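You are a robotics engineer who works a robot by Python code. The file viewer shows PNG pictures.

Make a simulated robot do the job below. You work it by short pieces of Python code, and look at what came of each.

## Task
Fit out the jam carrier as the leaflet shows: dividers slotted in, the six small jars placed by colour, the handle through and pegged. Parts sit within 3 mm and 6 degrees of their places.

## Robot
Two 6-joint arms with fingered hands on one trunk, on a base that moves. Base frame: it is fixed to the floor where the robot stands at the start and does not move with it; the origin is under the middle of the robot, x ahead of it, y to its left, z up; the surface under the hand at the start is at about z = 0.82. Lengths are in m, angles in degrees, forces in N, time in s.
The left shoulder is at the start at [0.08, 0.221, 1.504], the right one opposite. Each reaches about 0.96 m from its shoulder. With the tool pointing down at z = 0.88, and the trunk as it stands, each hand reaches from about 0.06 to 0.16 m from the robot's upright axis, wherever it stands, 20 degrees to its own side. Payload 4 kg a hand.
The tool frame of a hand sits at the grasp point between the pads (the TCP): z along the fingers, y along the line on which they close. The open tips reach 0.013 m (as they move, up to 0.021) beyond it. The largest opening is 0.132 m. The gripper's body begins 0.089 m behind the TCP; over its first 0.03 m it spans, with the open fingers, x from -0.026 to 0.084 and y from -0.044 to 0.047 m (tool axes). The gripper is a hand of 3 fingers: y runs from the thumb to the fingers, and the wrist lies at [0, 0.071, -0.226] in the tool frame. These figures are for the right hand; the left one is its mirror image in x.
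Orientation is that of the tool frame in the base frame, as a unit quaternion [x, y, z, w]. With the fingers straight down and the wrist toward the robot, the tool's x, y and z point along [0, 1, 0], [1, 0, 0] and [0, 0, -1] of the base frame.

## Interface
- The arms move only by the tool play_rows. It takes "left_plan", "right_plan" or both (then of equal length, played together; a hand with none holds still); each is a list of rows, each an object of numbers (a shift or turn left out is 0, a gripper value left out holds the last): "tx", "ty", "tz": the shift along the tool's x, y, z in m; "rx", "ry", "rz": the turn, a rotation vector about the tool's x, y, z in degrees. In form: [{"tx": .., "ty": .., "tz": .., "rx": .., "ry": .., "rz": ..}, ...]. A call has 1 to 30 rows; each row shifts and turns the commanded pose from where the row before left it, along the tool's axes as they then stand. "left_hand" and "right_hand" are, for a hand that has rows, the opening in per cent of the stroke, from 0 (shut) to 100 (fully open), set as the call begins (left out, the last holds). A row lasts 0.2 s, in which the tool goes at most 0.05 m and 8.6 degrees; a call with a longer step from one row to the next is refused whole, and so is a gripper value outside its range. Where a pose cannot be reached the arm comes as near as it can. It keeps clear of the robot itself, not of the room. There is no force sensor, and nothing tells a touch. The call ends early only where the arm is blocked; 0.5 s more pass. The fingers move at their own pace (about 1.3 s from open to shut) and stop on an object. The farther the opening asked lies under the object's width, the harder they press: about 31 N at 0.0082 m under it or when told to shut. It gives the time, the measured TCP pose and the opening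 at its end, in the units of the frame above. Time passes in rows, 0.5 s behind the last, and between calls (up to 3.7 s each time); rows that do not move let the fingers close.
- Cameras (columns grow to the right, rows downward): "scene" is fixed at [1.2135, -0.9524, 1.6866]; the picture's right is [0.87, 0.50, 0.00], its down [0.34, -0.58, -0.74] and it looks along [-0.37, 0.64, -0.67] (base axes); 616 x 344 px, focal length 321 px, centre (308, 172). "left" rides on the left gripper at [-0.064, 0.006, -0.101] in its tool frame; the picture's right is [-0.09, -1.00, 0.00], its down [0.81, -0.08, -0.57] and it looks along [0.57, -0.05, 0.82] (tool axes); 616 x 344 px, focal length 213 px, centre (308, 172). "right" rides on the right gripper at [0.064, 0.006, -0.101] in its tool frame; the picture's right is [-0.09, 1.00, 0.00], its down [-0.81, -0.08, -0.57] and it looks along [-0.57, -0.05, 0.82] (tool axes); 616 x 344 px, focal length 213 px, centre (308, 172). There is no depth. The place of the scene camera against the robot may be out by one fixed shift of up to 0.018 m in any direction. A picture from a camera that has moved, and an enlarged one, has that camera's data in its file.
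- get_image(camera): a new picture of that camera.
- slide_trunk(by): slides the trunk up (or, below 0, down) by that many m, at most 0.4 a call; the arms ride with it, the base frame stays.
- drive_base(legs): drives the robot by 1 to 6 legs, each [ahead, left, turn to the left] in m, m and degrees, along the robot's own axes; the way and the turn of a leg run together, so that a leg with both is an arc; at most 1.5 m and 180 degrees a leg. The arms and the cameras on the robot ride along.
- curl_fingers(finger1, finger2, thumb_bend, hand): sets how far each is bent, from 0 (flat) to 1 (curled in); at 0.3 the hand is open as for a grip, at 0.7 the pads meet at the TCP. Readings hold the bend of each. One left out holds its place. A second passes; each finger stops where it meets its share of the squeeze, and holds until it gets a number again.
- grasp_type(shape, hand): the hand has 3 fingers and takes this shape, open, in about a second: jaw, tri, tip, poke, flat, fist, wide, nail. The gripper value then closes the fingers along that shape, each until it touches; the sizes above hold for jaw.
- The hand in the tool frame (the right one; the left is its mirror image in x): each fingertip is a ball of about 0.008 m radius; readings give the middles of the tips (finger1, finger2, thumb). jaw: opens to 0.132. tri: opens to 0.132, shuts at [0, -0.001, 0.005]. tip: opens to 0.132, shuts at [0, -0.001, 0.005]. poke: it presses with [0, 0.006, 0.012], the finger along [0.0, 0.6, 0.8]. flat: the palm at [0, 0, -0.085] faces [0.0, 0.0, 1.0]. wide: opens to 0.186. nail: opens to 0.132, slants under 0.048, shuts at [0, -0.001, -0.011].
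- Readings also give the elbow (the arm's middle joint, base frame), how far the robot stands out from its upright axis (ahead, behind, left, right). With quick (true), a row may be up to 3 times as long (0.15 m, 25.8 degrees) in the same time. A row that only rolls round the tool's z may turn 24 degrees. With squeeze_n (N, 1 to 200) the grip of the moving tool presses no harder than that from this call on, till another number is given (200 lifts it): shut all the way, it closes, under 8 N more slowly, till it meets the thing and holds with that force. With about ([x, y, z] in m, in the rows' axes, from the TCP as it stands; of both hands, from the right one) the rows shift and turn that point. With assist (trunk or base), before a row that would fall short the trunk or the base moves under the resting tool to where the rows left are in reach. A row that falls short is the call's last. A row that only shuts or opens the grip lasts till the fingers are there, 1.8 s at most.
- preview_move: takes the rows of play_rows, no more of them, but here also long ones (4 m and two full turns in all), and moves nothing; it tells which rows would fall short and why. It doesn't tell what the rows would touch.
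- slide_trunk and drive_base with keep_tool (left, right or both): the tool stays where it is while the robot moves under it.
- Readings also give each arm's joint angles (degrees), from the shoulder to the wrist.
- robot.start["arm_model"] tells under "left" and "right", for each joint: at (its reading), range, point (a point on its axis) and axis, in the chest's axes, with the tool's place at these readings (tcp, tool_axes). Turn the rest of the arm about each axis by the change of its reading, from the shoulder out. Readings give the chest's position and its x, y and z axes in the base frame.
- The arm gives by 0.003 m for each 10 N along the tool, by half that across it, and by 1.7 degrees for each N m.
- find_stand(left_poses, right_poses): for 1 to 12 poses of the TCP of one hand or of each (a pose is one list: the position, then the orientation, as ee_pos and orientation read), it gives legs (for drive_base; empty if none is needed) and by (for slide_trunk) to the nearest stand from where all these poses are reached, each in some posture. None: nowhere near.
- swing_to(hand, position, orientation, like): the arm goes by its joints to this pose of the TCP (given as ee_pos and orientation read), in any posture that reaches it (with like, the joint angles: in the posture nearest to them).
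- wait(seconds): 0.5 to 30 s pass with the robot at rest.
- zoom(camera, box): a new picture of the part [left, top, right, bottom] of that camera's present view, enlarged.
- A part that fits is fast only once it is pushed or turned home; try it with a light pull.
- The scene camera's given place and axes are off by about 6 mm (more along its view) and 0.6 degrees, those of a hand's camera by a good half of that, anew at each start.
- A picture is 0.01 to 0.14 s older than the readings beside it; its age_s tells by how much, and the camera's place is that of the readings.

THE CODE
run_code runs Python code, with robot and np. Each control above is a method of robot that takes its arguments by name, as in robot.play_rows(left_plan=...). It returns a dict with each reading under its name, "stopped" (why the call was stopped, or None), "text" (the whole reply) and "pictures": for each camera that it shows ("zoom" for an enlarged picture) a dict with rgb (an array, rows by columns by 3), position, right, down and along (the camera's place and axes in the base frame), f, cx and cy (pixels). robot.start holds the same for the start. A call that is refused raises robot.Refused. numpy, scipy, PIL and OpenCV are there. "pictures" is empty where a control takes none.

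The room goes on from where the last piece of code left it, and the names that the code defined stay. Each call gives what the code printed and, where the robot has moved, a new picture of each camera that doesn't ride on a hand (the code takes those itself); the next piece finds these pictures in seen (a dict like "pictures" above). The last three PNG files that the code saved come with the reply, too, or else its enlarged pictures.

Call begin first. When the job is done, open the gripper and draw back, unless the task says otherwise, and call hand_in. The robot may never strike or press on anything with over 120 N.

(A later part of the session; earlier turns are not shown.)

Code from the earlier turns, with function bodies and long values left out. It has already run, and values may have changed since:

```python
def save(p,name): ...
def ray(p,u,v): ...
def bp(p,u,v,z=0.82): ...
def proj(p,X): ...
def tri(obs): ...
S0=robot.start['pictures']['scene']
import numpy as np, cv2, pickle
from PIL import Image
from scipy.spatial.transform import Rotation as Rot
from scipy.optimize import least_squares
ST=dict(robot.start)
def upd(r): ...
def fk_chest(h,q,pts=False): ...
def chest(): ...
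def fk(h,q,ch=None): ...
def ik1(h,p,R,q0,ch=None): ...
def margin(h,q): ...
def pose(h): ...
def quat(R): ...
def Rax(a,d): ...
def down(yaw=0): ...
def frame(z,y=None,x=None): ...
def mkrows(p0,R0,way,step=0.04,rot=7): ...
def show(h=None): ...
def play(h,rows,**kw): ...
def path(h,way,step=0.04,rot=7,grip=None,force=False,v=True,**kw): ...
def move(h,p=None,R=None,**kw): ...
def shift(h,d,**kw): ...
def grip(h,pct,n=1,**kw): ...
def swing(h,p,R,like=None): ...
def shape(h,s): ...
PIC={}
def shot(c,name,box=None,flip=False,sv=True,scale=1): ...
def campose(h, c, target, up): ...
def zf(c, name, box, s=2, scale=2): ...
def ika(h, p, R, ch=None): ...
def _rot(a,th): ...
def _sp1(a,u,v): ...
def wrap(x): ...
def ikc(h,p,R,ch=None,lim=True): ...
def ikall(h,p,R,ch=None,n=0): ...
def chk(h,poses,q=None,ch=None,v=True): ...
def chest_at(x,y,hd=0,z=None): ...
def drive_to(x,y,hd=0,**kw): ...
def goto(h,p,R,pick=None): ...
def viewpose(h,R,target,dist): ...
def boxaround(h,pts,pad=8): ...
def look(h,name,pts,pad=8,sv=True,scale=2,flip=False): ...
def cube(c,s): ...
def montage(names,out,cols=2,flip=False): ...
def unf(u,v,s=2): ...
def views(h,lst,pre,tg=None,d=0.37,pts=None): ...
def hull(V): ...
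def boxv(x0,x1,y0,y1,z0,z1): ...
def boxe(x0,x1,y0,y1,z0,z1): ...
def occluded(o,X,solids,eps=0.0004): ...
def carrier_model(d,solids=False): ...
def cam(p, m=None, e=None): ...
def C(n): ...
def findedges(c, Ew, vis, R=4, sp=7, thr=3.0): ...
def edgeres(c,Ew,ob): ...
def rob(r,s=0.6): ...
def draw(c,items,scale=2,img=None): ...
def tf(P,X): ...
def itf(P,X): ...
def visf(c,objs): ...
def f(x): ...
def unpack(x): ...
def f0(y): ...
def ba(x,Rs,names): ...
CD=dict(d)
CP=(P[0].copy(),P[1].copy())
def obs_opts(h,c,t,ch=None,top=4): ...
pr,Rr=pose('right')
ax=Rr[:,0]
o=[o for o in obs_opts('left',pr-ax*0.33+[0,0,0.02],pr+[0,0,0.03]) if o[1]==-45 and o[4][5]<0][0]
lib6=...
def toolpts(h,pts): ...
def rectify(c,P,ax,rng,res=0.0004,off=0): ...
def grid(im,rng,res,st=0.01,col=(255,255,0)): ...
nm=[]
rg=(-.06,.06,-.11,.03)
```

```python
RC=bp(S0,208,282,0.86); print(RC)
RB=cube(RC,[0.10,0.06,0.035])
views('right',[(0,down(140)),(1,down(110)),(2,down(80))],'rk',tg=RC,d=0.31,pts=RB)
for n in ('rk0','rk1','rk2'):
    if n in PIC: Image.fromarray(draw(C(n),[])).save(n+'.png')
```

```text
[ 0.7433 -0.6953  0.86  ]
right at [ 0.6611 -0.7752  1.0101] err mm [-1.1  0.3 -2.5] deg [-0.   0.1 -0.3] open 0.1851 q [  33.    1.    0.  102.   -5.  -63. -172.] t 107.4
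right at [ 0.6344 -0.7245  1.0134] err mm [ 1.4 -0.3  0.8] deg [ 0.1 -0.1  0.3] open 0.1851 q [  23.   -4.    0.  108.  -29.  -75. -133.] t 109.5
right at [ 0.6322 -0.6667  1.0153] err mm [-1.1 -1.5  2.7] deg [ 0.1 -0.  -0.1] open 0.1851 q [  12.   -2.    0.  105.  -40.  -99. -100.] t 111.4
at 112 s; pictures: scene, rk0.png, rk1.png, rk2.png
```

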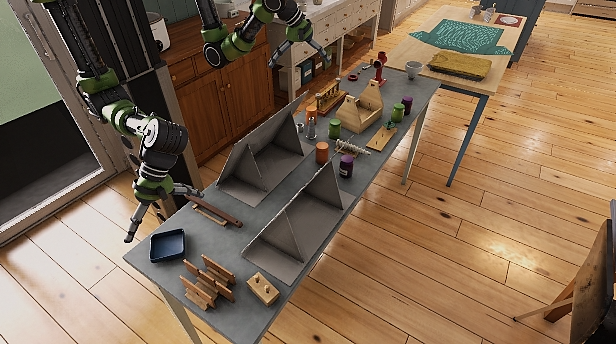

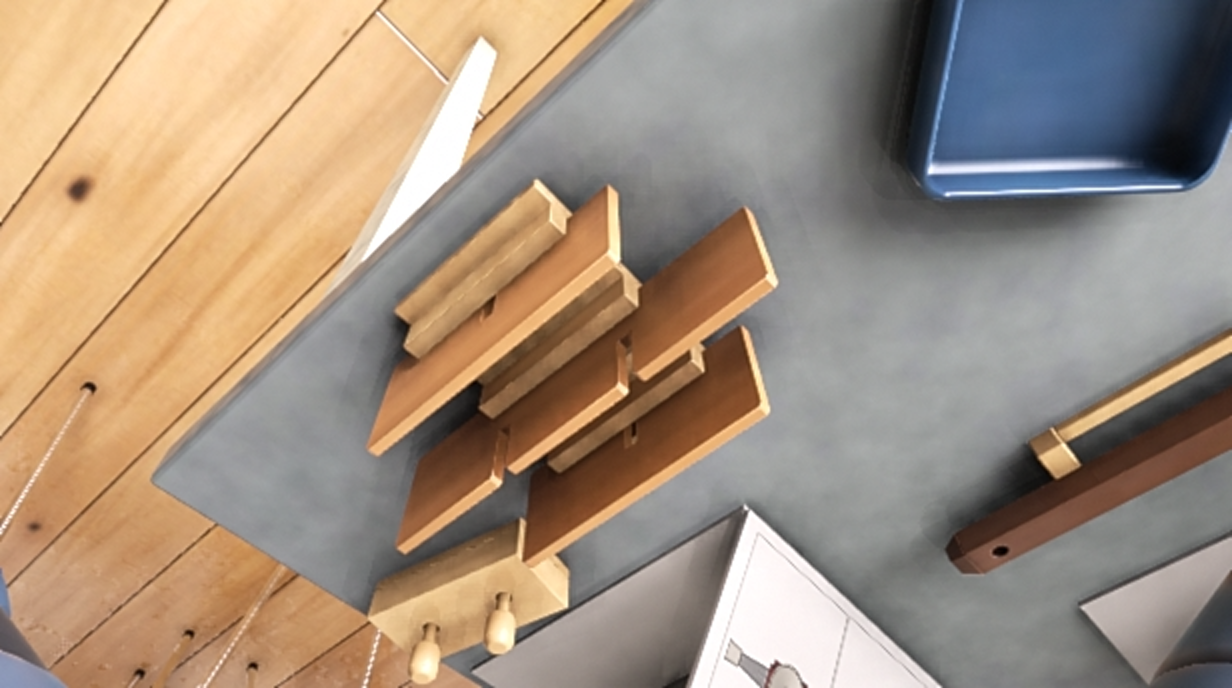

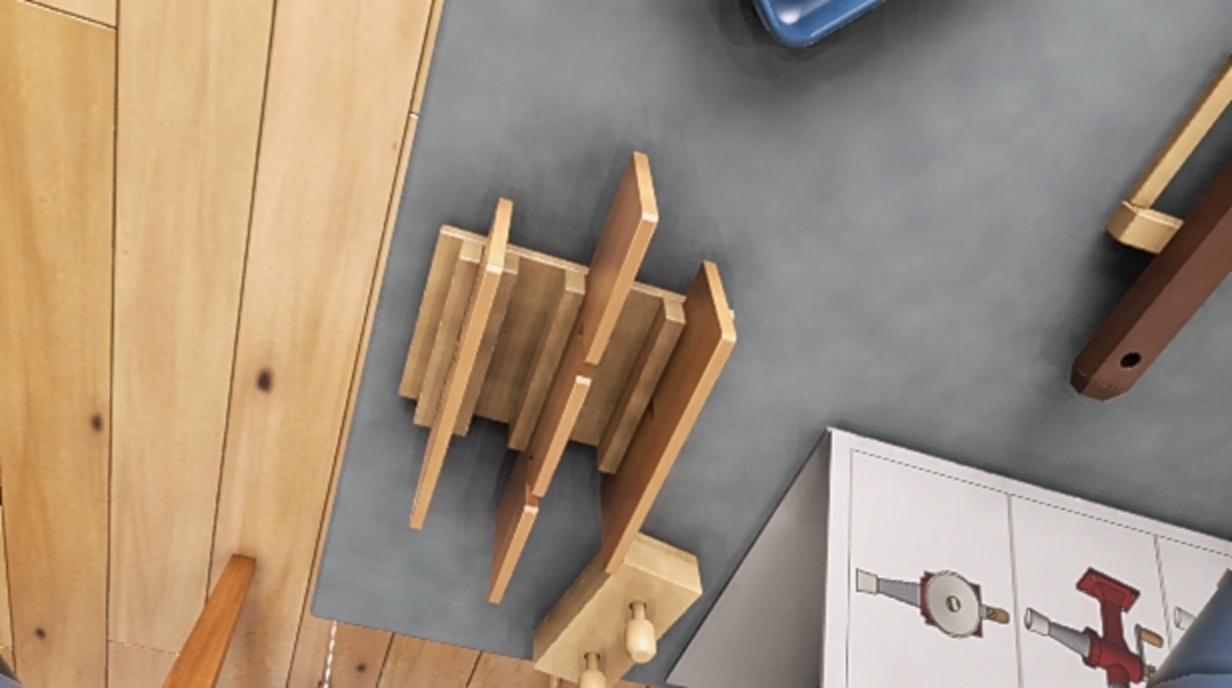

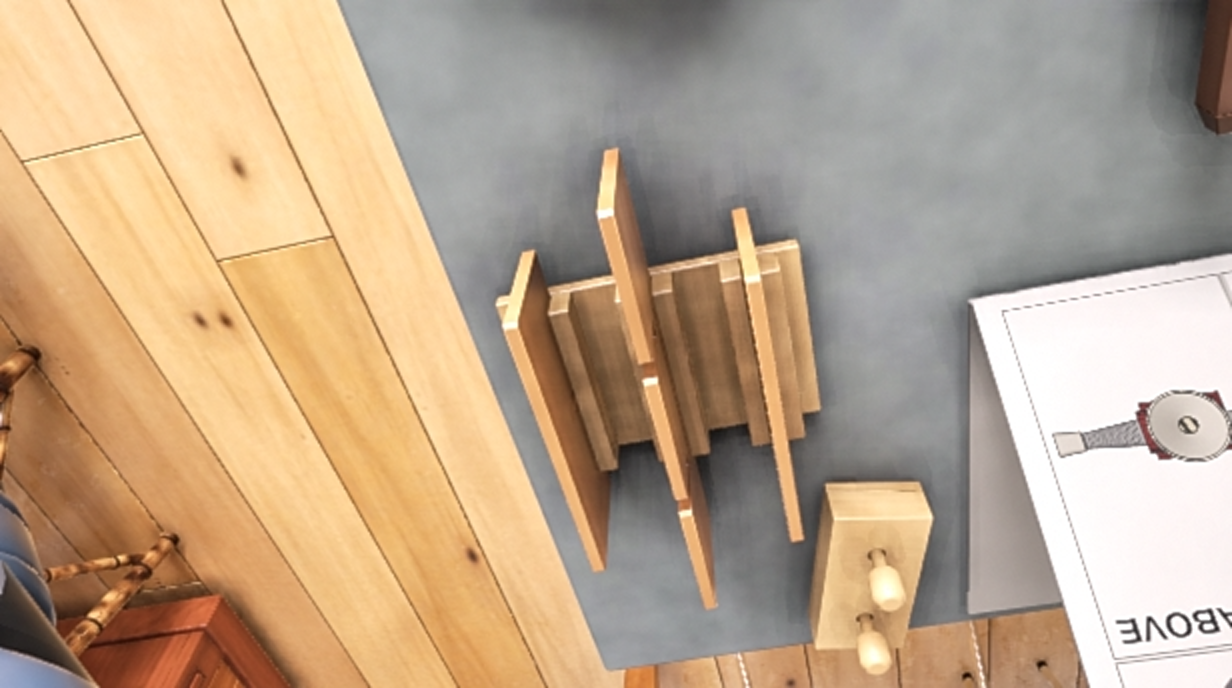

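```python
lib7=r'''
def T2(**kw): return tri([(C(n),u/2,v/2) for n,(u,v) in kw.items()])
def prism(prof,t):
    # profile in (y,z), thickness along x
    E=[]
    for i in range(len(prof)):
        a,b=prof[i],prof[(i+1)%len(prof)]
        E+=[([t,*a],[t,*b]),([-t,*a],[-t,*b]),([t,*a],[-t,*a])]
    return np.array(E,float)
def long_model(d,solids=False):
    l,t,h,ny,nw,nz=[d[k] for k in 'l t h ny nw nz'.split()]
    if solids: return [hull(v) for v in (boxv(-t,t,-l,l,0,nz),boxv(-t,t,-l,-ny-nw,0,h),boxv(-t,t,l,ny+nw,0,h),boxv(-t,t,nw-ny,ny-nw,0,h))]
    return prism([(-l,0),(l,0),(l,h),(ny+nw,h),(ny+nw,nz),(ny-nw,nz),(ny-nw,h),(nw-ny,h),(nw-ny,nz),(-ny-nw,nz),(-ny-nw,h),(-l,h)],t)
def short_model(d,solids=False):
    l,t,h,nw,nz=[d[k] for k in 'l t h nw nz'.split()]
    if solids: return [hull(v) for v in (boxv(-t,t,-l,l,nz,h),boxv(-t,t,-l,-nw,0,h),boxv(-t,t,l,nw,0,h))]
    return prism([(-l,0),(-nw,0),(-nw,nz),(nw,nz),(nw,0),(l,0),(l,h),(-l,h)],t)
def O(model,d,P,sig=(.005,.005,.005,3,3,3),dims=(),occ=True,use=True,piv=(0,0,0)):
    return dict(model=model,d=d,P=(np.array(P[0],float),np.array(P[1],float)),sig=np.array(sig,float),dims=list(dims),use=use,piv=np.array(piv,float))
def pmove(P,v,piv):
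    R=P[1]@Rot.from_rotvec(np.radians(v[3:6])).as_matrix(); return (P[0]+P[1]@v[:3]+P[1]@piv-R@piv,R)
def fit(objs,names,Rs=(5,3,2,2),sp=.0005,sa=.1,masks={},v=True,store=True,thr=3.0):
    # objs: dicts from O(); pose sigma 0 = fixed; dims named are free (dict shared between objects)
    dk=[]
    for o in objs:
        for k in o['dims']:
            if not any(dd is o['d'] and kk==k for dd,kk in dk): dk.append((o['d'],k))
    sig=np.r_[np.concatenate([o['sig'] for o in objs]),[.003]*len(dk),np.tile([sp]*3+[np.radians(sa)]*3,len(names))]
    P0=[o['P'] for o in objs]; d0=np.array([dd[k] for dd,k in dk]); no=6*len(objs); fr=sig>0
    def un(y):
        x=np.zeros(len(sig)); x[fr]=y*sig[fr]
        for (dd,k),a in zip(dk,d0+x[no:no+len(dk)]): dd[k]=float(a)
        return [pmove(P,x[6*i:6*i+6],objs[i]['piv']) for i,P in enumerate(P0)],x[no+len(dk):].reshape(-1,6)
    E0=[o['model'](o['d']) for o in objs]
    def edges(Ps): return np.concatenate([tf(P,o['model'](o['d']) if o['dims'] or any(o['d'] is dd for dd,k in dk) else e) for o,P,e in zip(objs,Ps,E0) if o['use']])
    y=np.zeros(fr.sum())
    for R_ in Rs:
        Ps,E=un(y); Ew=edges(Ps); sol=[(P,o['model'](o['d'],True)) for o,P in zip(objs,Ps)]; obs=[]
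        for n,e in zip(names,E):
            c=cam(PIC[n],None,e); vf=visf(c,sol+PIC[n].get('occ',[]))
            obs.append(findedges(c,Ew,vf,R=R_,thr=thr))
        def f(y):
            Ps,E=un(y); Ew=edges(Ps)
            return np.r_[np.concatenate([rob(edgeres(cam(PIC[n],None,e),Ew,ob),max(.5,R_/4))*.7 for n,e,ob in zip(names,E,obs) if ob is not None]),y]
        s=least_squares(f,y,max_nfev=15); y=s.x
    Ps,E=un(y); Ew=edges(Ps); sd=np.zeros(len(sig)); sd[fr]=np.sqrt(np.diag(np.linalg.inv(s.jac.T@s.jac)))*sig[fr]
    for i,(o,P) in enumerate(zip(objs,Ps)): o['P']=P; o['sd']=sd[6*i:6*i+6]*[1e3,1e3,1e3,1,1,1]
    if store:
        for n,e in zip(names,E): PIC[n]['e']=e
    if v:
        print('fit',[(n,len(ob[0]),round(float(np.median(np.abs(edgeres(cam(PIC[n],None,e),Ew,ob)))),2)) for n,e,ob in zip(names,E,obs) if ob is not None],{k:round(dd[k]*1e3,2) for dd,k in dk})
        for o in objs:
            if o['sig'].any(): print('  ',o['model'].__name__,pstr(o['P']),'sd',o['sd'].round(2))
    return objs
def pstr(P): return '%s mm  ypr %s'%((P[0]*1000).round(1),Rot.from_matrix(P[1]).as_euler('ZYX',degrees=True).round(2))
def rel(A,B): return (A[1].T@(B[0]-A[0]),A[1].T@B[1])
def comp(A,B): return (A[0]+A[1]@B[0],A[1]@B[1])
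def inv(A): return (-A[1].T@A[0],A[1].T)
COLS=[(0,0,255),(0,255,0),(255,0,255),(0,255,255),(255,0,0),(255,255,0)]*4
def overlay(n,objs,out=None,scale=2):
    c=C(n); sol=[(o['P'],o['model'](o['d'],True)) for o in objs]+PIC[n].get('occ',[]); vf=visf(c,sol)
    im=draw(c,[(tf(o['P'],o['model'](o['d'])),vf,COLS[i]) for i,o in enumerate(objs) if o['use']],scale)
    if out!=False: Image.fromarray(im).save((out or n)+'.png')
    return im
'''
open('/workdir/lib7.py','w').write(lib7); exec(lib7)
pk=dict(L=[((772,283),(650,217),(605,213)),((403,550),(495,602),(711,607)),((747,208),(641,153),(612,150))],
A=[((615,260),(494,269),(511,325)),((374,452),(416,527),(599,570)),((612,187),(506,200),(529,252))],
B=[((765,409),(728,340),(752,279)),((529,564),(611,571),(797,540)),((743,327),(709,262),(740,210))])
DP={}
for k,l in pk.items():
    X=[T2(rk0=a,rk1=b,rk2=c) for a,b,c in l]; print(k,X); X=[a[0] for a in X]
    yv=X[1]-X[0]; h=X[0][2]-X[2][2]; print(np.linalg.norm(yv),h)
    DP[k]=((X[0]+X[1])/2-[0,0,h],Rax('z',np.degrees(np.arctan2(yv[1],yv[0]))-90))
LD=dict(l=.091,t=.0025,h=.05,ny=.0315,nw=.003,nz=.025); SD=dict(l=.0595,t=.0025,h=.05,nw=.003,nz=.025)
```

```text
L [(array([ 0.6686, -0.6931,  0.8785]), [[-0.5, -0.2], [1.1, -0.4], [-0.4, 0.6]]), (array([ 0.8488, -0.7028,  0.8792]), [[-0.5, 0.8], [0.4, -0.8], [-0.3, -0.0]]), (array([ 0.6686, -0.6931,  0.8225]), [[-0.6, 1.4], [-0.0, -1.0], [-0.3, -0.4]])]
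0.18040658638821164 0.05600067571081824
A [(array([ 0.6979, -0.7346,  0.8788]), [[-0.7, -0.3], [1.5, -0.4], [-0.6, 0.7]]), (array([ 0.8152, -0.7413,  0.8788]), [[-0.4, 0.6], [0.4, -0.5], [-0.3, -0.1]]), (array([ 0.6978, -0.7353,  0.8237]), [[-0.8, 1.3], [0.5, -1.0], [-0.6, -0.3]])]
0.1175488275447075 0.055091512200864834
B [(array([ 0.7025, -0.655 ,  0.8787]), [[-0.8, 0.9], [1.1, -1.6], [-0.5, 0.7]]), (array([ 0.8195, -0.6612,  0.8787]), [[-0.4, 0.7], [0.3, -0.2], [-0.4, -0.6]]), (array([ 0.7029, -0.6543,  0.8225]), [[-0.8, 1.0], [0.5, -0.6], [-0.7, -0.6]])]
0.11714346736931334 0.05618298325164928
at 112 s; pictures: none, as the robot has not moved
```

```python
LD.update(h=.055,l=.0903,nz=.027); SD.update(h=.055,l=.0587,nz=.028)
oL=O(long_model,LD,DP['L'],dims=['l','t','h','nw']); oA=O(short_model,SD,DP['A'],dims=['l','t','h']); oB=O(short_model,SD,DP['B'])
fit([oL,oA,oB],['rk0','rk1','rk2'])
overlay('rk0',[oL,oA,oB]); overlay('rk2',[oL,oA,oB])
look('right','rk2z',tf(oL['P'],boxv(-.01,.01,-.09,.09,0,.055)),pad=2)
```

```text
fit [('rk0', 276, 0.16), ('rk1', 242, 0.16), ('rk2', 259, 0.15)] {'l': 59.87, 't': 2.6, 'h': 54.21, 'nw': 3.55}
   long_model [ 759.3 -698.3  824.2] mm  ypr [-93.14  -0.13   0.09] sd [0.49 0.74 1.2  0.2  0.14 0.08]
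   short_model [ 757.5 -738.1  824.4] mm  ypr [-93.09   0.26   0.2 ] sd [0.46 0.78 1.2  0.31 0.14 0.09]
   short_model [ 762.  -657.7  824.2] mm  ypr [-93.09   0.24   0.13] sd [0.56 0.79 1.24 0.27 0.16 0.11]
at 112 s; pictures: rk0.png, rk2.png, rk2z.png
```

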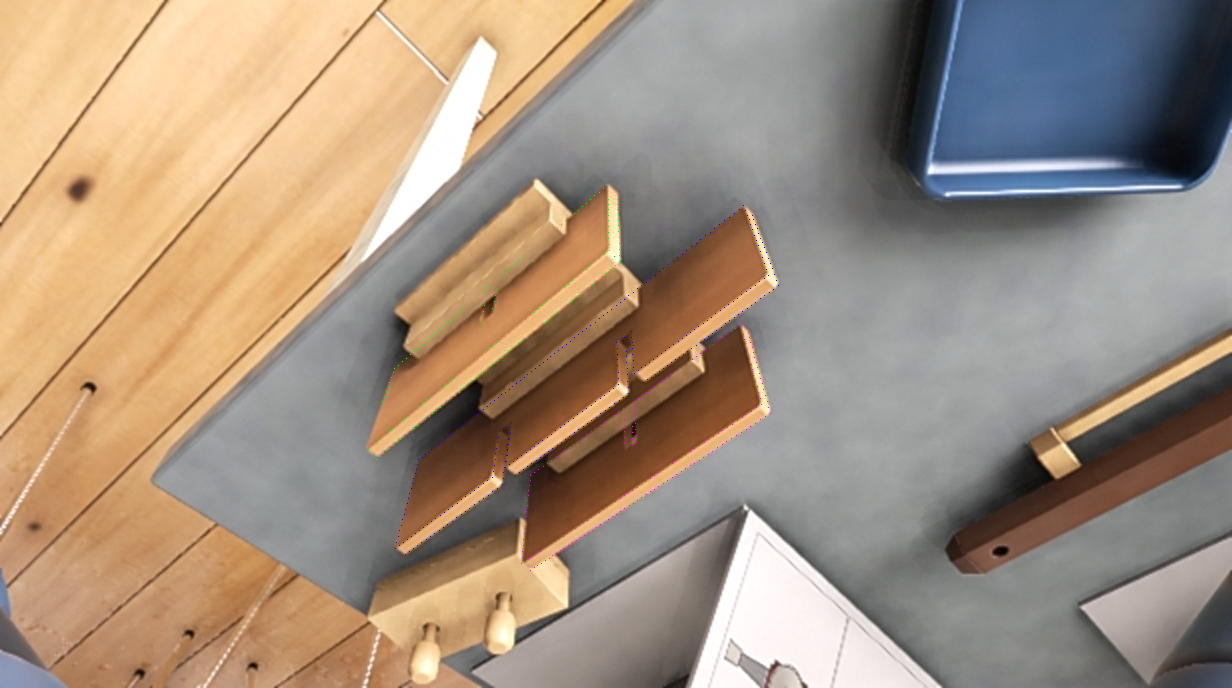

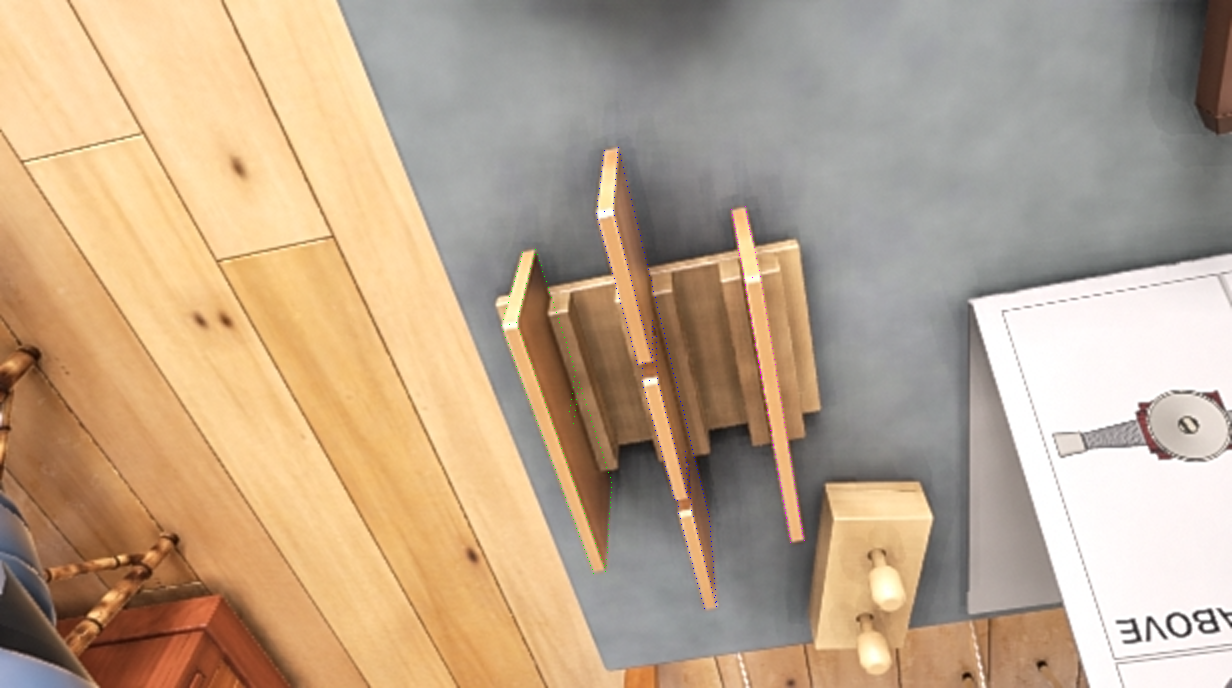

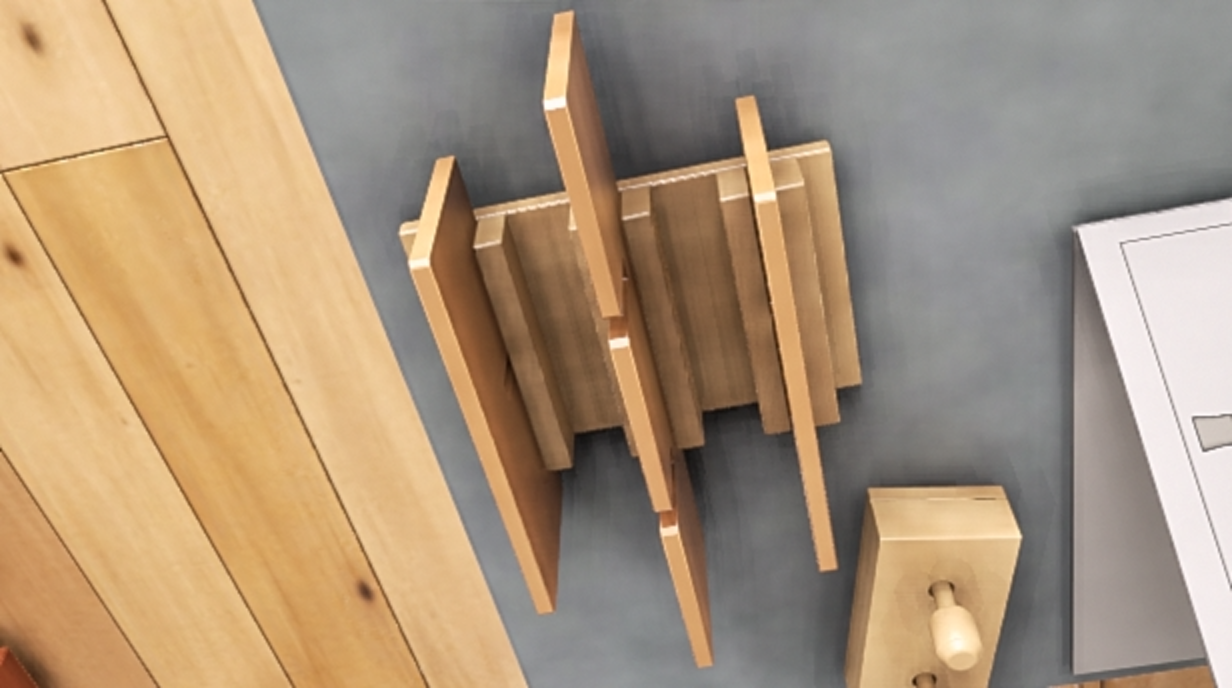

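```python
print(LD,SD)
lib8=r'''
def settle(t=0.5): return upd(robot.wait(seconds=t))
def exact(h,p,R,tol=0.001,**kw):
    settle(); move(h,p,R,v=False,**kw); settle()
    for i in range(2):
        p0,R0=pose(h)
        if np.linalg.norm(p0-p)<tol and np.degrees(Rot.from_matrix(R0@R.T).magnitude())<0.25: break
        move(h,p,R,v=False); settle()
    p0,R0=pose(h); print(h,'at',p0,'err mm',((p0-p)*1000).round(1),'deg',np.degrees(Rot.from_matrix(R0@R.T).as_rotvec()).round(2),'open',ST[h+'_opening'],'q',np.round(ST[h+'_joint angles']),'t',ST['t'])
def hand_solids(h,tips=None):
    # rough convex pieces of the fingers in the tool frame, to mask them in the pictures
    tips=np.array(ST[h+'_fingertips'] if tips is None else tips); S=[]; cb=boxv(-1,1,-1,1,-1,1)
    oc=np.r_[np.eye(3),-np.eye(3),cb*.62]
    for t in tips:
        s=np.sign(t[1]) if abs(t[1])>.004 else (1 if abs(t[0])>.006 else -1); a=abs(t[1])
        k=np.array([t[0],s*(a+.0175-.2*max(a-.017,0)),-.011]); m=np.array([t[0],s*(.036+.62*a),-.045]); b=np.array([t[0],s*.03,-.09])
        for u,v,r1,r2 in((t,k,.0105,.013),(k,m,.013,.014),(m,b,.014,.014)): S.append(hull(np.r_[u+oc*r1,v+oc*r2]))
    return S
def snap(h,name,pts=None,pad=6,hands=('left','right'),sv=False):
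    p=look(h,name,pts,pad=pad,sv=sv) if pts is not None else shot(h,name,sv=sv,scale=2)
    p['occ']=[(pose(k),hand_solids(k)) for k in hands]; p['poses']={k:pose(k) for k in('left','right')}; return p
'''
open('/workdir/lib8.py','w').write(lib8); exec(lib8)
shape('right','jaw'); grip('right',11)
Rg=down(90-3.14); pg=tf(oL['P'],[0,0.006,LD['h']-0.004]); print(pg)
exact('right',pg+[0,0,0.03],Rg)
snap('right','g0',tf(oL['P'],boxv(-.045,.045,-.06,.09,0.02,.09)))
fit([O(long_model,LD,oL['P'],sig=[0]*6),O(short_model,SD,oA['P'],sig=[0]*6),O(short_model,SD,oB['P'],sig=[0]*6)],['g0'],sp=.001,sa=.15); print(PIC['g0']['e']*1000)
overlay('g0',[oL,oA,oB])
```

```text
{'l': 0.09123377196646143, 't': 0.002591173728196211, 'h': 0.054241899401035715, 'ny': 0.0315, 'nw': 0.003548893095936165, 'nz': 0.027} {'l': 0.05987357109573361, 't': 0.002597860349414892, 'h': 0.0542105021015609, 'nw': 0.003, 'nz': 0.028}
right open 0.0121 bend [0.68, 0.68, 0.67] tips [[0.0118, 0.0132, 0.0045], [-0.0122, 0.013, 0.0049], [-0.0001, -0.0121, 0.0032]] None
[ 0.7652 -0.6985  0.8745]
right at [ 0.7649 -0.6974  0.9043] err mm [-0.3  1.1 -0.2] deg [-0.11  0.   -0.07] open 0.0136 q [ 12.  21.   0.  58. -41. -75. -90.] t 119.8
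fit [('g0', 265, 0.24)] {}
[-0.7702  0.6171  1.2007  0.1916  1.5957  2.112 ]
at 120 s; pictures: scene, g0.png
```

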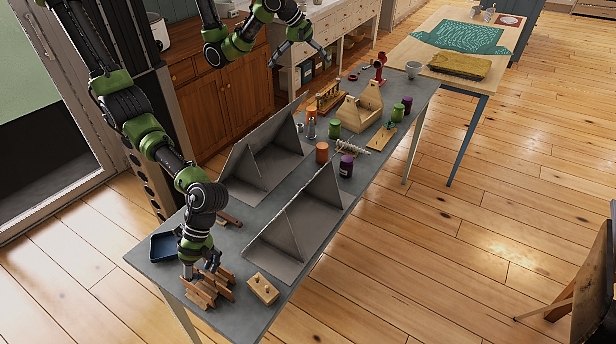

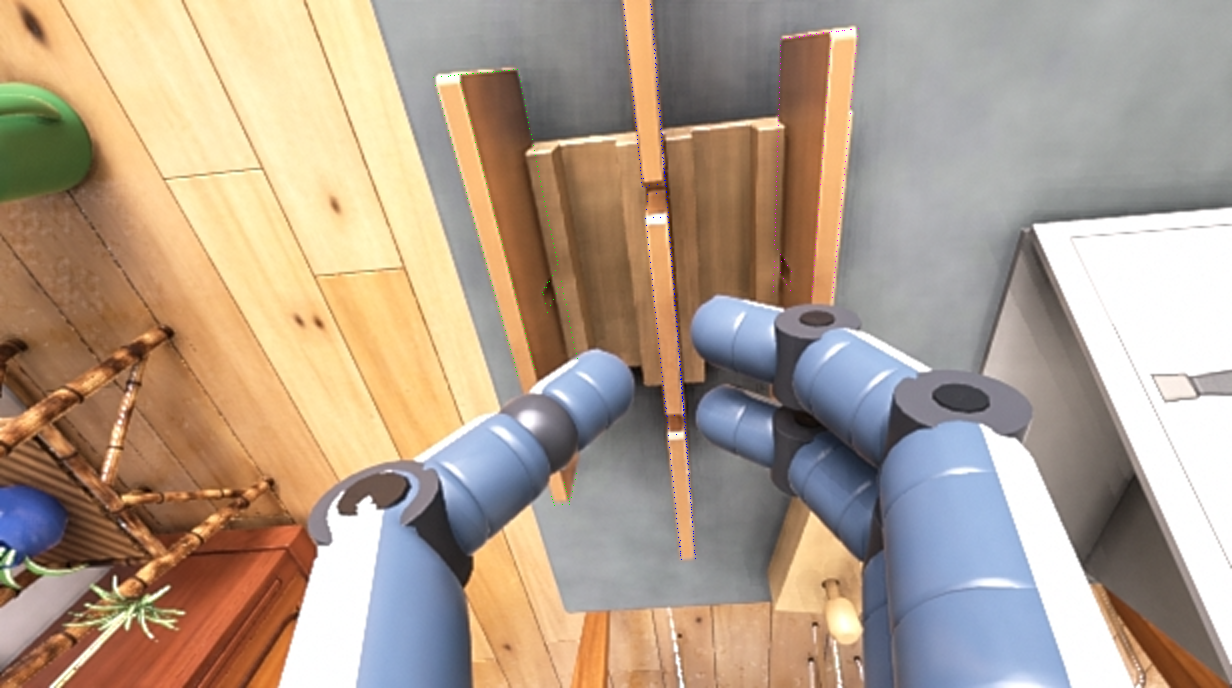

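```python
shift('right',[0,-0.0005,-0.030],step=0.008); settle()
snap('right','g1',tf(oL['P'],boxv(-.045,.045,-.06,.06,0.03,.07)))
grip('right',0,squeeze_n=18); settle(); show('right')
snap('right','g2',tf(oL['P'],boxv(-.045,.045,-.06,.06,0.03,.07)))
overlay('g1',[oL,oA,oB]); overlay('g2',[oL,oA,oB])
```

```text
right at [ 0.7628 -0.6986  0.8757] err mm [-2.1 -0.7  1.4] deg [0. 0. 0.] open 0.0136 q [ 12.  23.   0.  50. -42. -70. -85.] t 121.1
right open 0.0012 bend [0.7, 0.7, 0.72] tips [[0.0121, 0.0083, 0.0052], [-0.0113, 0.0081, 0.0048], [-0.0006, -0.0083, 0.0031]] None
right p [ 0.7626 -0.6985  0.8754] z [-0.    -0.002 -1.   ] y [ 0.056  0.998 -0.002] open 0.0013 q [ 12.  23.   0.  50. -42. -70. -85.]
at 123 s; pictures: scene, g1.png, g2.png
```

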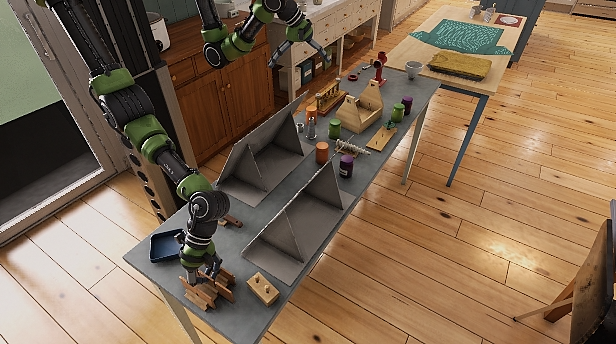

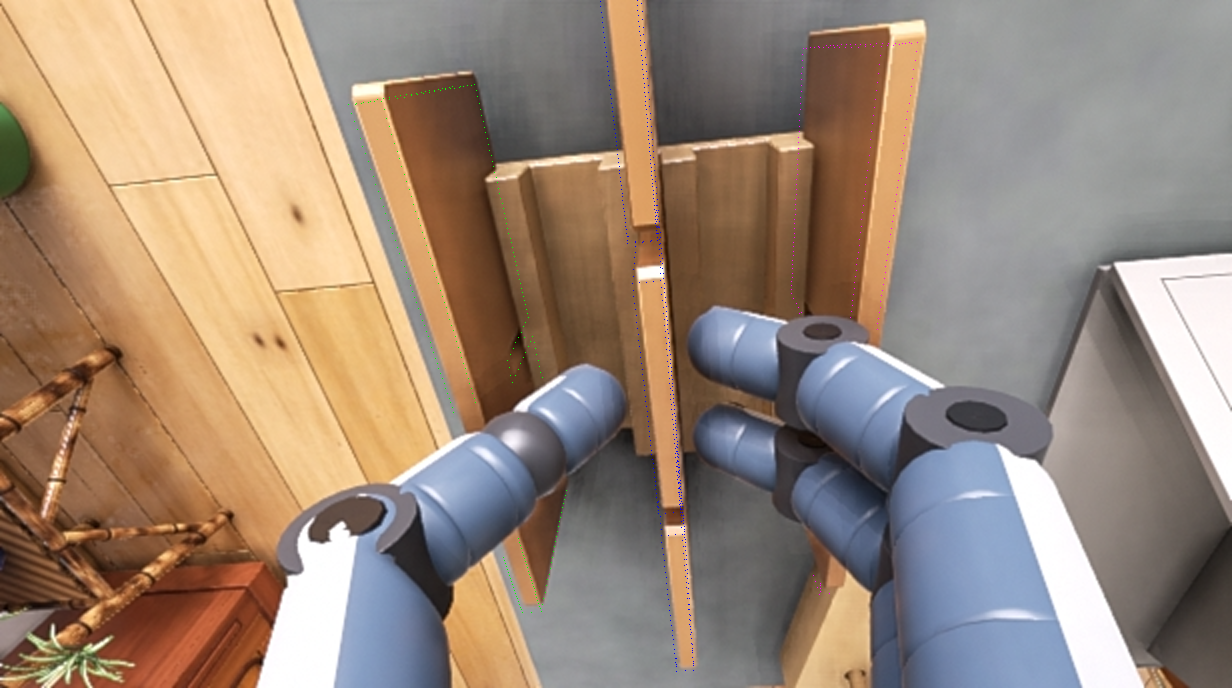

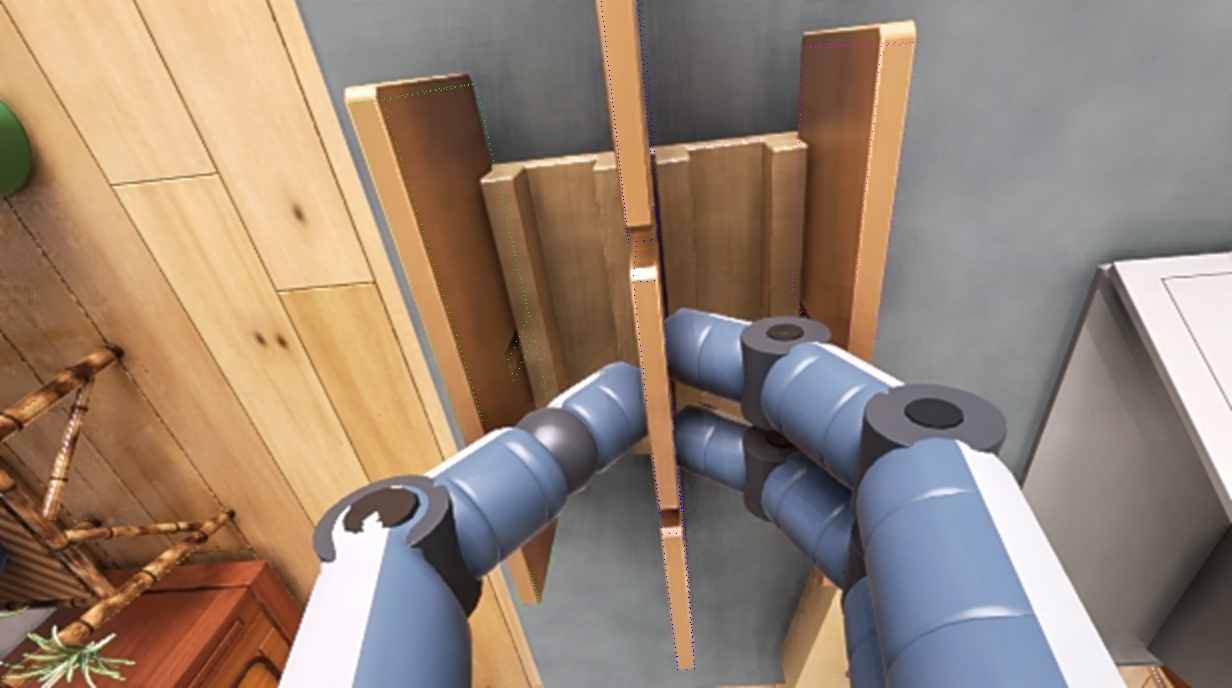

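```python
HL=rel(pose('right'),oL['P'])
shift('right',[0,0,0.012],step=0.003); settle()
snap('right','g3')
shift('right',[0,0,0.06],step=0.008); settle()
snap('right','g4'); print(ST['right_opening'],ST['right_fingertips'])
oL2=O(long_model,LD,comp(pose('right'),HL),piv=(0,0,.045))
overlay('g3',[oA,oB]); overlay('g4',[oL2,oA,oB])
```

```text
right at [ 0.7638 -0.6979  0.8882] err mm [1.2 0.6 0.8] deg [0. 0. 0.] open 0.0014 q [ 12.  22.   0.  53. -42. -72. -87.] t 124.5
right at [ 0.7641 -0.6981  0.949 ] err mm [ 0.3 -0.3  0.9] deg [0. 0. 0.] open 0.0014 q [ 12.  18.   0.  68. -40. -81. -95.] t 126.9
0.0014 [[0.0121, 0.0083, 0.0052], [-0.0113, 0.0081, 0.0048], [0.0001, -0.0088, 0.0025]]
at 127 s; pictures: scene, g3.png, g4.png
```

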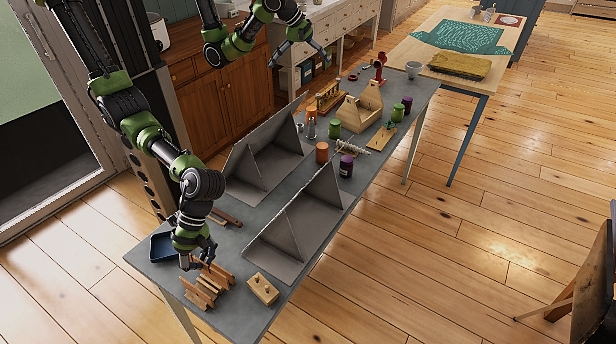

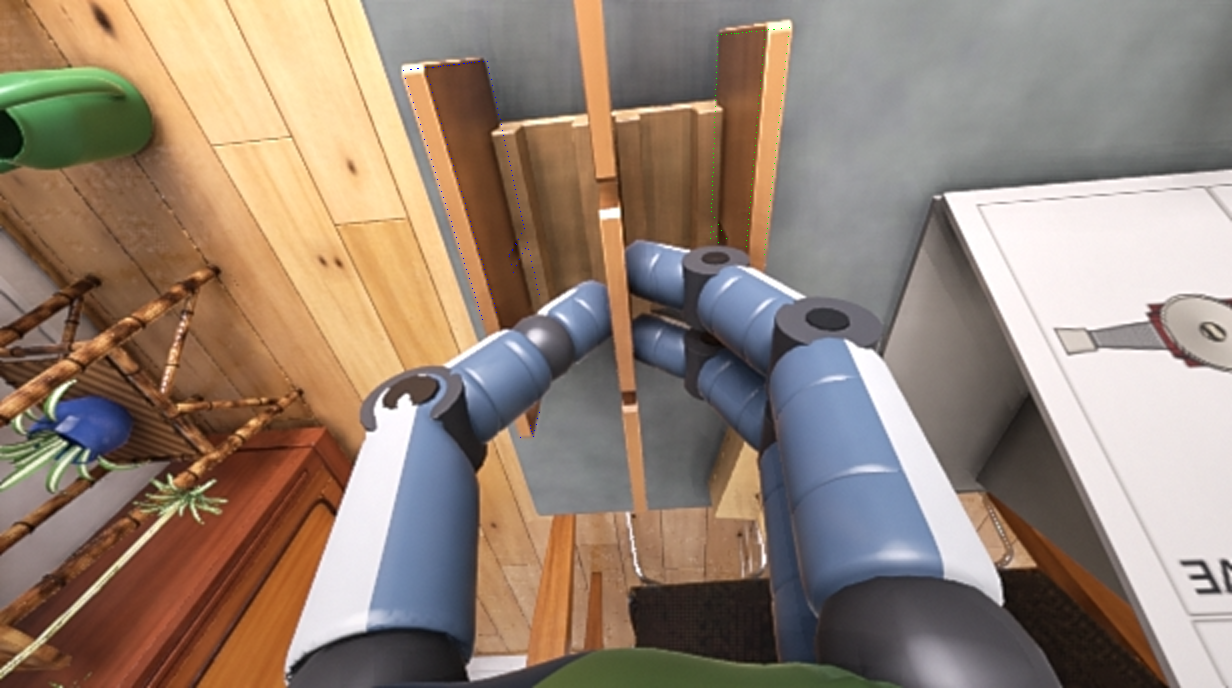

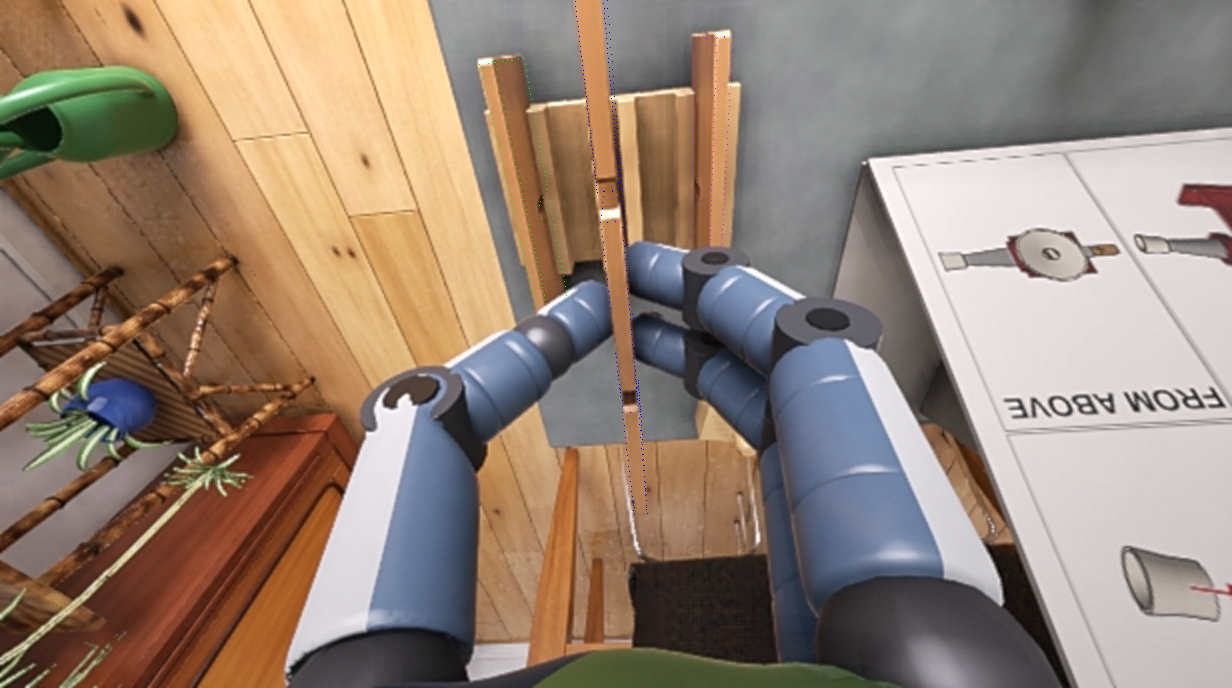

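```python
path('right',[([0.75,-0.69,1.05],down(100)),([0.70,-0.62,1.16],down(130))],step=0.025,rot=5)
drive_to(0.23,0.33); show()
snap('right','g5',sv=True)
```

```text
right at [ 0.6981 -0.6204  1.1565] err mm [-1.9 -0.4 -3.5] deg [0.3 0.1 0.2] open 0.002 q [   7.    6.    0.  122.  -26.  -95. -148.] t 130.3
base [0.2286, 0.3303, -0.1] None t 133.8
left p [0.6918 0.6018 1.2   ] z [ 0.    -0.004 -1.   ] y [-0.767 -0.642  0.003] open 0.1846 q [   1.    4.    0.  133.  -25. -103. -153.]
right p [0.7263 0.0109 1.1575] z [ 0.001 -0.004 -1.   ] y [-0.647  0.762 -0.004] open 0.002 q [   7.    6.    0.  122.  -26.  -95. -148.]
at 134 s; pictures: scene, g5.png
```

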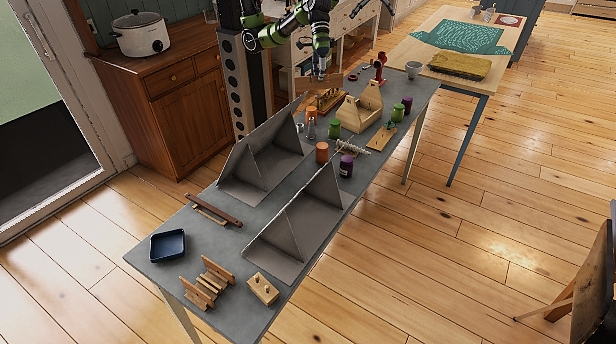

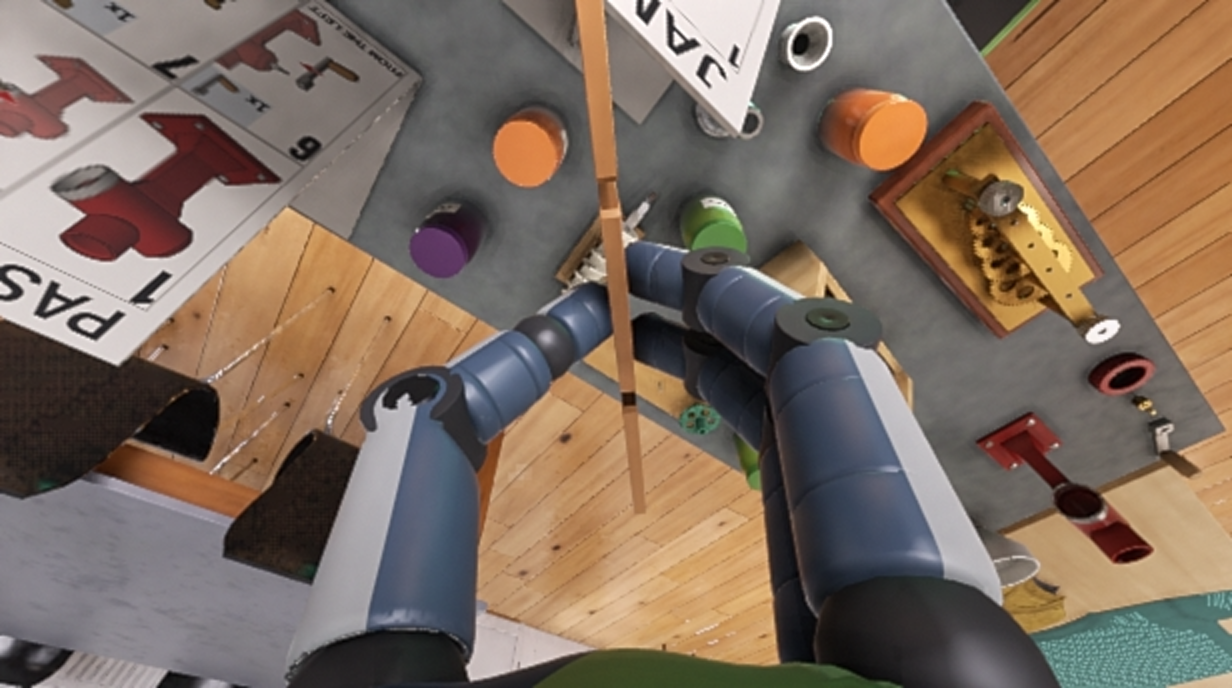

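```python
def best_obs(h,c,t,n=6,mm=8):
    q0=np.array(ST[h+'_joint angles']); L=[o for o in obs_opts(h,np.array(c,float),t) if o[0]>mm]
    L.sort(key=lambda o:np.abs(o[4]-q0).sum()-2*min(o[0],25))
    for o in L[:n]: print(o[0],o[1],'tcp',o[2].round(3),'q',np.round(o[4]),'elbow',fk(h,o[4])[2][3].round(2),'wrist',fk(h,o[4])[2][5].round(2))
    return L
for c in ([0.47,0.52,1.10],[0.50,0.58,1.10],[0.46,0.42,1.08]):
    print(c); best_obs('left',c,[0.786,0.32,0.92],3)
Rp=CP[1]@down(180)
for z in (1.06,0.88):
    q=ikc('right',[0.786,0.32,z],Rp); print(np.round(q),[fk('right',a)[2][[3,5]].round(2).tolist() for a in q[:1]])
```

```text
[0.47, 0.52, 1.1]
16 -45 tcp [0.558 0.46  1.045] q [ -1. -32.   0. 131.  -1. -79. -89.] elbow [0.14 0.56 1.24] wrist [0.48 0.55 1.25]
20 -60 tcp [0.558 0.459 1.046] q [  9. -30.   0. 127.  11. -86. -89.] elbow [0.16 0.53 1.23] wrist [0.5  0.58 1.24]
15 -30 tcp [0.558 0.461 1.044] q [-12. -35.   0. 132. -14. -73. -85.] elbow [0.13 0.59 1.24] wrist [0.47 0.52 1.25]
[0.5, 0.58, 1.1]
20 -45 tcp [0.577 0.505 1.046] q [  15.  -25.    0.  127.    8.  -83. -114.] elbow [0.19 0.52 1.22] wrist [0.52 0.61 1.25]
17 -30 tcp [0.577 0.507 1.045] q [   8.  -30.    0.  130.    1.  -71. -116.] elbow [0.16 0.53 1.23] wrist [0.5  0.58 1.25]
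21 -60 tcp [0.576 0.504 1.047] q [  20.  -21.    0.  122.   15.  -94. -109.] elbow [0.21 0.52 1.21] wrist [0.54 0.64 1.24]
[0.46, 0.42, 1.08]
21 -30 tcp [0.561 0.386 1.025] q [-42. -28.   0. 126. -28. -89. -42.] elbow [0.2  0.65 1.23] wrist [0.46 0.42 1.23]
21 -45 tcp [0.561 0.385 1.026] q [-33. -31.   0. 126. -15. -82. -41.] elbow [0.18 0.64 1.23] wrist [0.46 0.45 1.23]
20 -15 tcp [0.561 0.388 1.024] q [-51. -26.   0. 123. -40. -95. -45.] elbow [0.23 0.65 1.22] wrist [0.44 0.39 1.23]
[[ -28.   14.    0.   93.  156.   75.   38.]
 [ -28.   14.    0.   93.  -24.  -75. -142.]] [[[0.42, 0.17, 1.22], [0.72, 0.33, 1.29]]]
[[ -29.   16.    0.   59.  147.   47.   55.]
 [ -29.   16.    0.   59.  -33.  -47. -125.]] [[[0.43, 0.18, 1.23], [0.72, 0.33, 1.11]]]
at 134 s; pictures: none, as the robot has not moved
```

```python
o=best_obs('left',[0.50,0.58,1.10],[0.786,0.32,0.92],1)[0]
move('left',o[2],o[3],step=0.03)
oC=O(carrier_model,CD,CP,sig=(.002,.002,.0005,0,0,1))
def tool_for(part_in_carrier,H): return comp(comp(oC['P'],part_in_carrier),inv(H))
# divider's +Y now points along the carrier's +Y
Pt=tool_for((np.array([0,0,.185]),np.eye(3)),HL); print(pstr(Pt))
move('right',Pt[0]+[0,-0.05,0.04],Pt[1],step=0.03,rot=5); exact('right',*Pt,step=0.02)
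oL=O(long_model,LD,comp(pose('right'),HL),sig=(.002,.002,.002,2,5,2),piv=(0,0,.045))
allpts=lambda *os: np.concatenate([tf(o['P'],o['model'](o['d'])).reshape(-1,3) for o in os])
snap('left','a0',allpts(oC,oL)); snap('left','a1',allpts(oL),pad=3); snap('left','a2',allpts(oC),pad=3); snap('right','a3')
overlay('a0',[oC,oL]); overlay('a3',[oC,oL])
```

```text
20 -45 tcp [0.577 0.505 1.046] q [  15.  -25.    0.  127.    8.  -83. -114.] elbow [0.19 0.52 1.22] wrist [0.52 0.61 1.25]
left at [0.5759 0.5042 1.0462] err mm [-0.6 -1.2  0.2] deg [ 0.1 -0.1 -0.1] open 0.1846 q [  16.  -26.    0.  127.    9.  -83. -115.] t 136.7
[ 787.3  323.9 1058.1] mm  ypr [-100.42   -0.09  179.98]
right at [0.7879 0.2748 1.0961] err mm [ 0.6  0.9 -2. ] deg [-0.4  0.2  0. ] open 0.0014 q [ -24.   13.    0.  102.  -22.  -80. -149.] t 139.3
right at [0.7869 0.3224 1.0592] err mm [-0.4 -1.5  1.1] deg [-0.16 -0.09  0.03] open 0.0014 q [ -29.   14.    0.   93.  -25.  -76. -141.] t 143.5
at 144 s; pictures: scene, a0.png, a3.png
```

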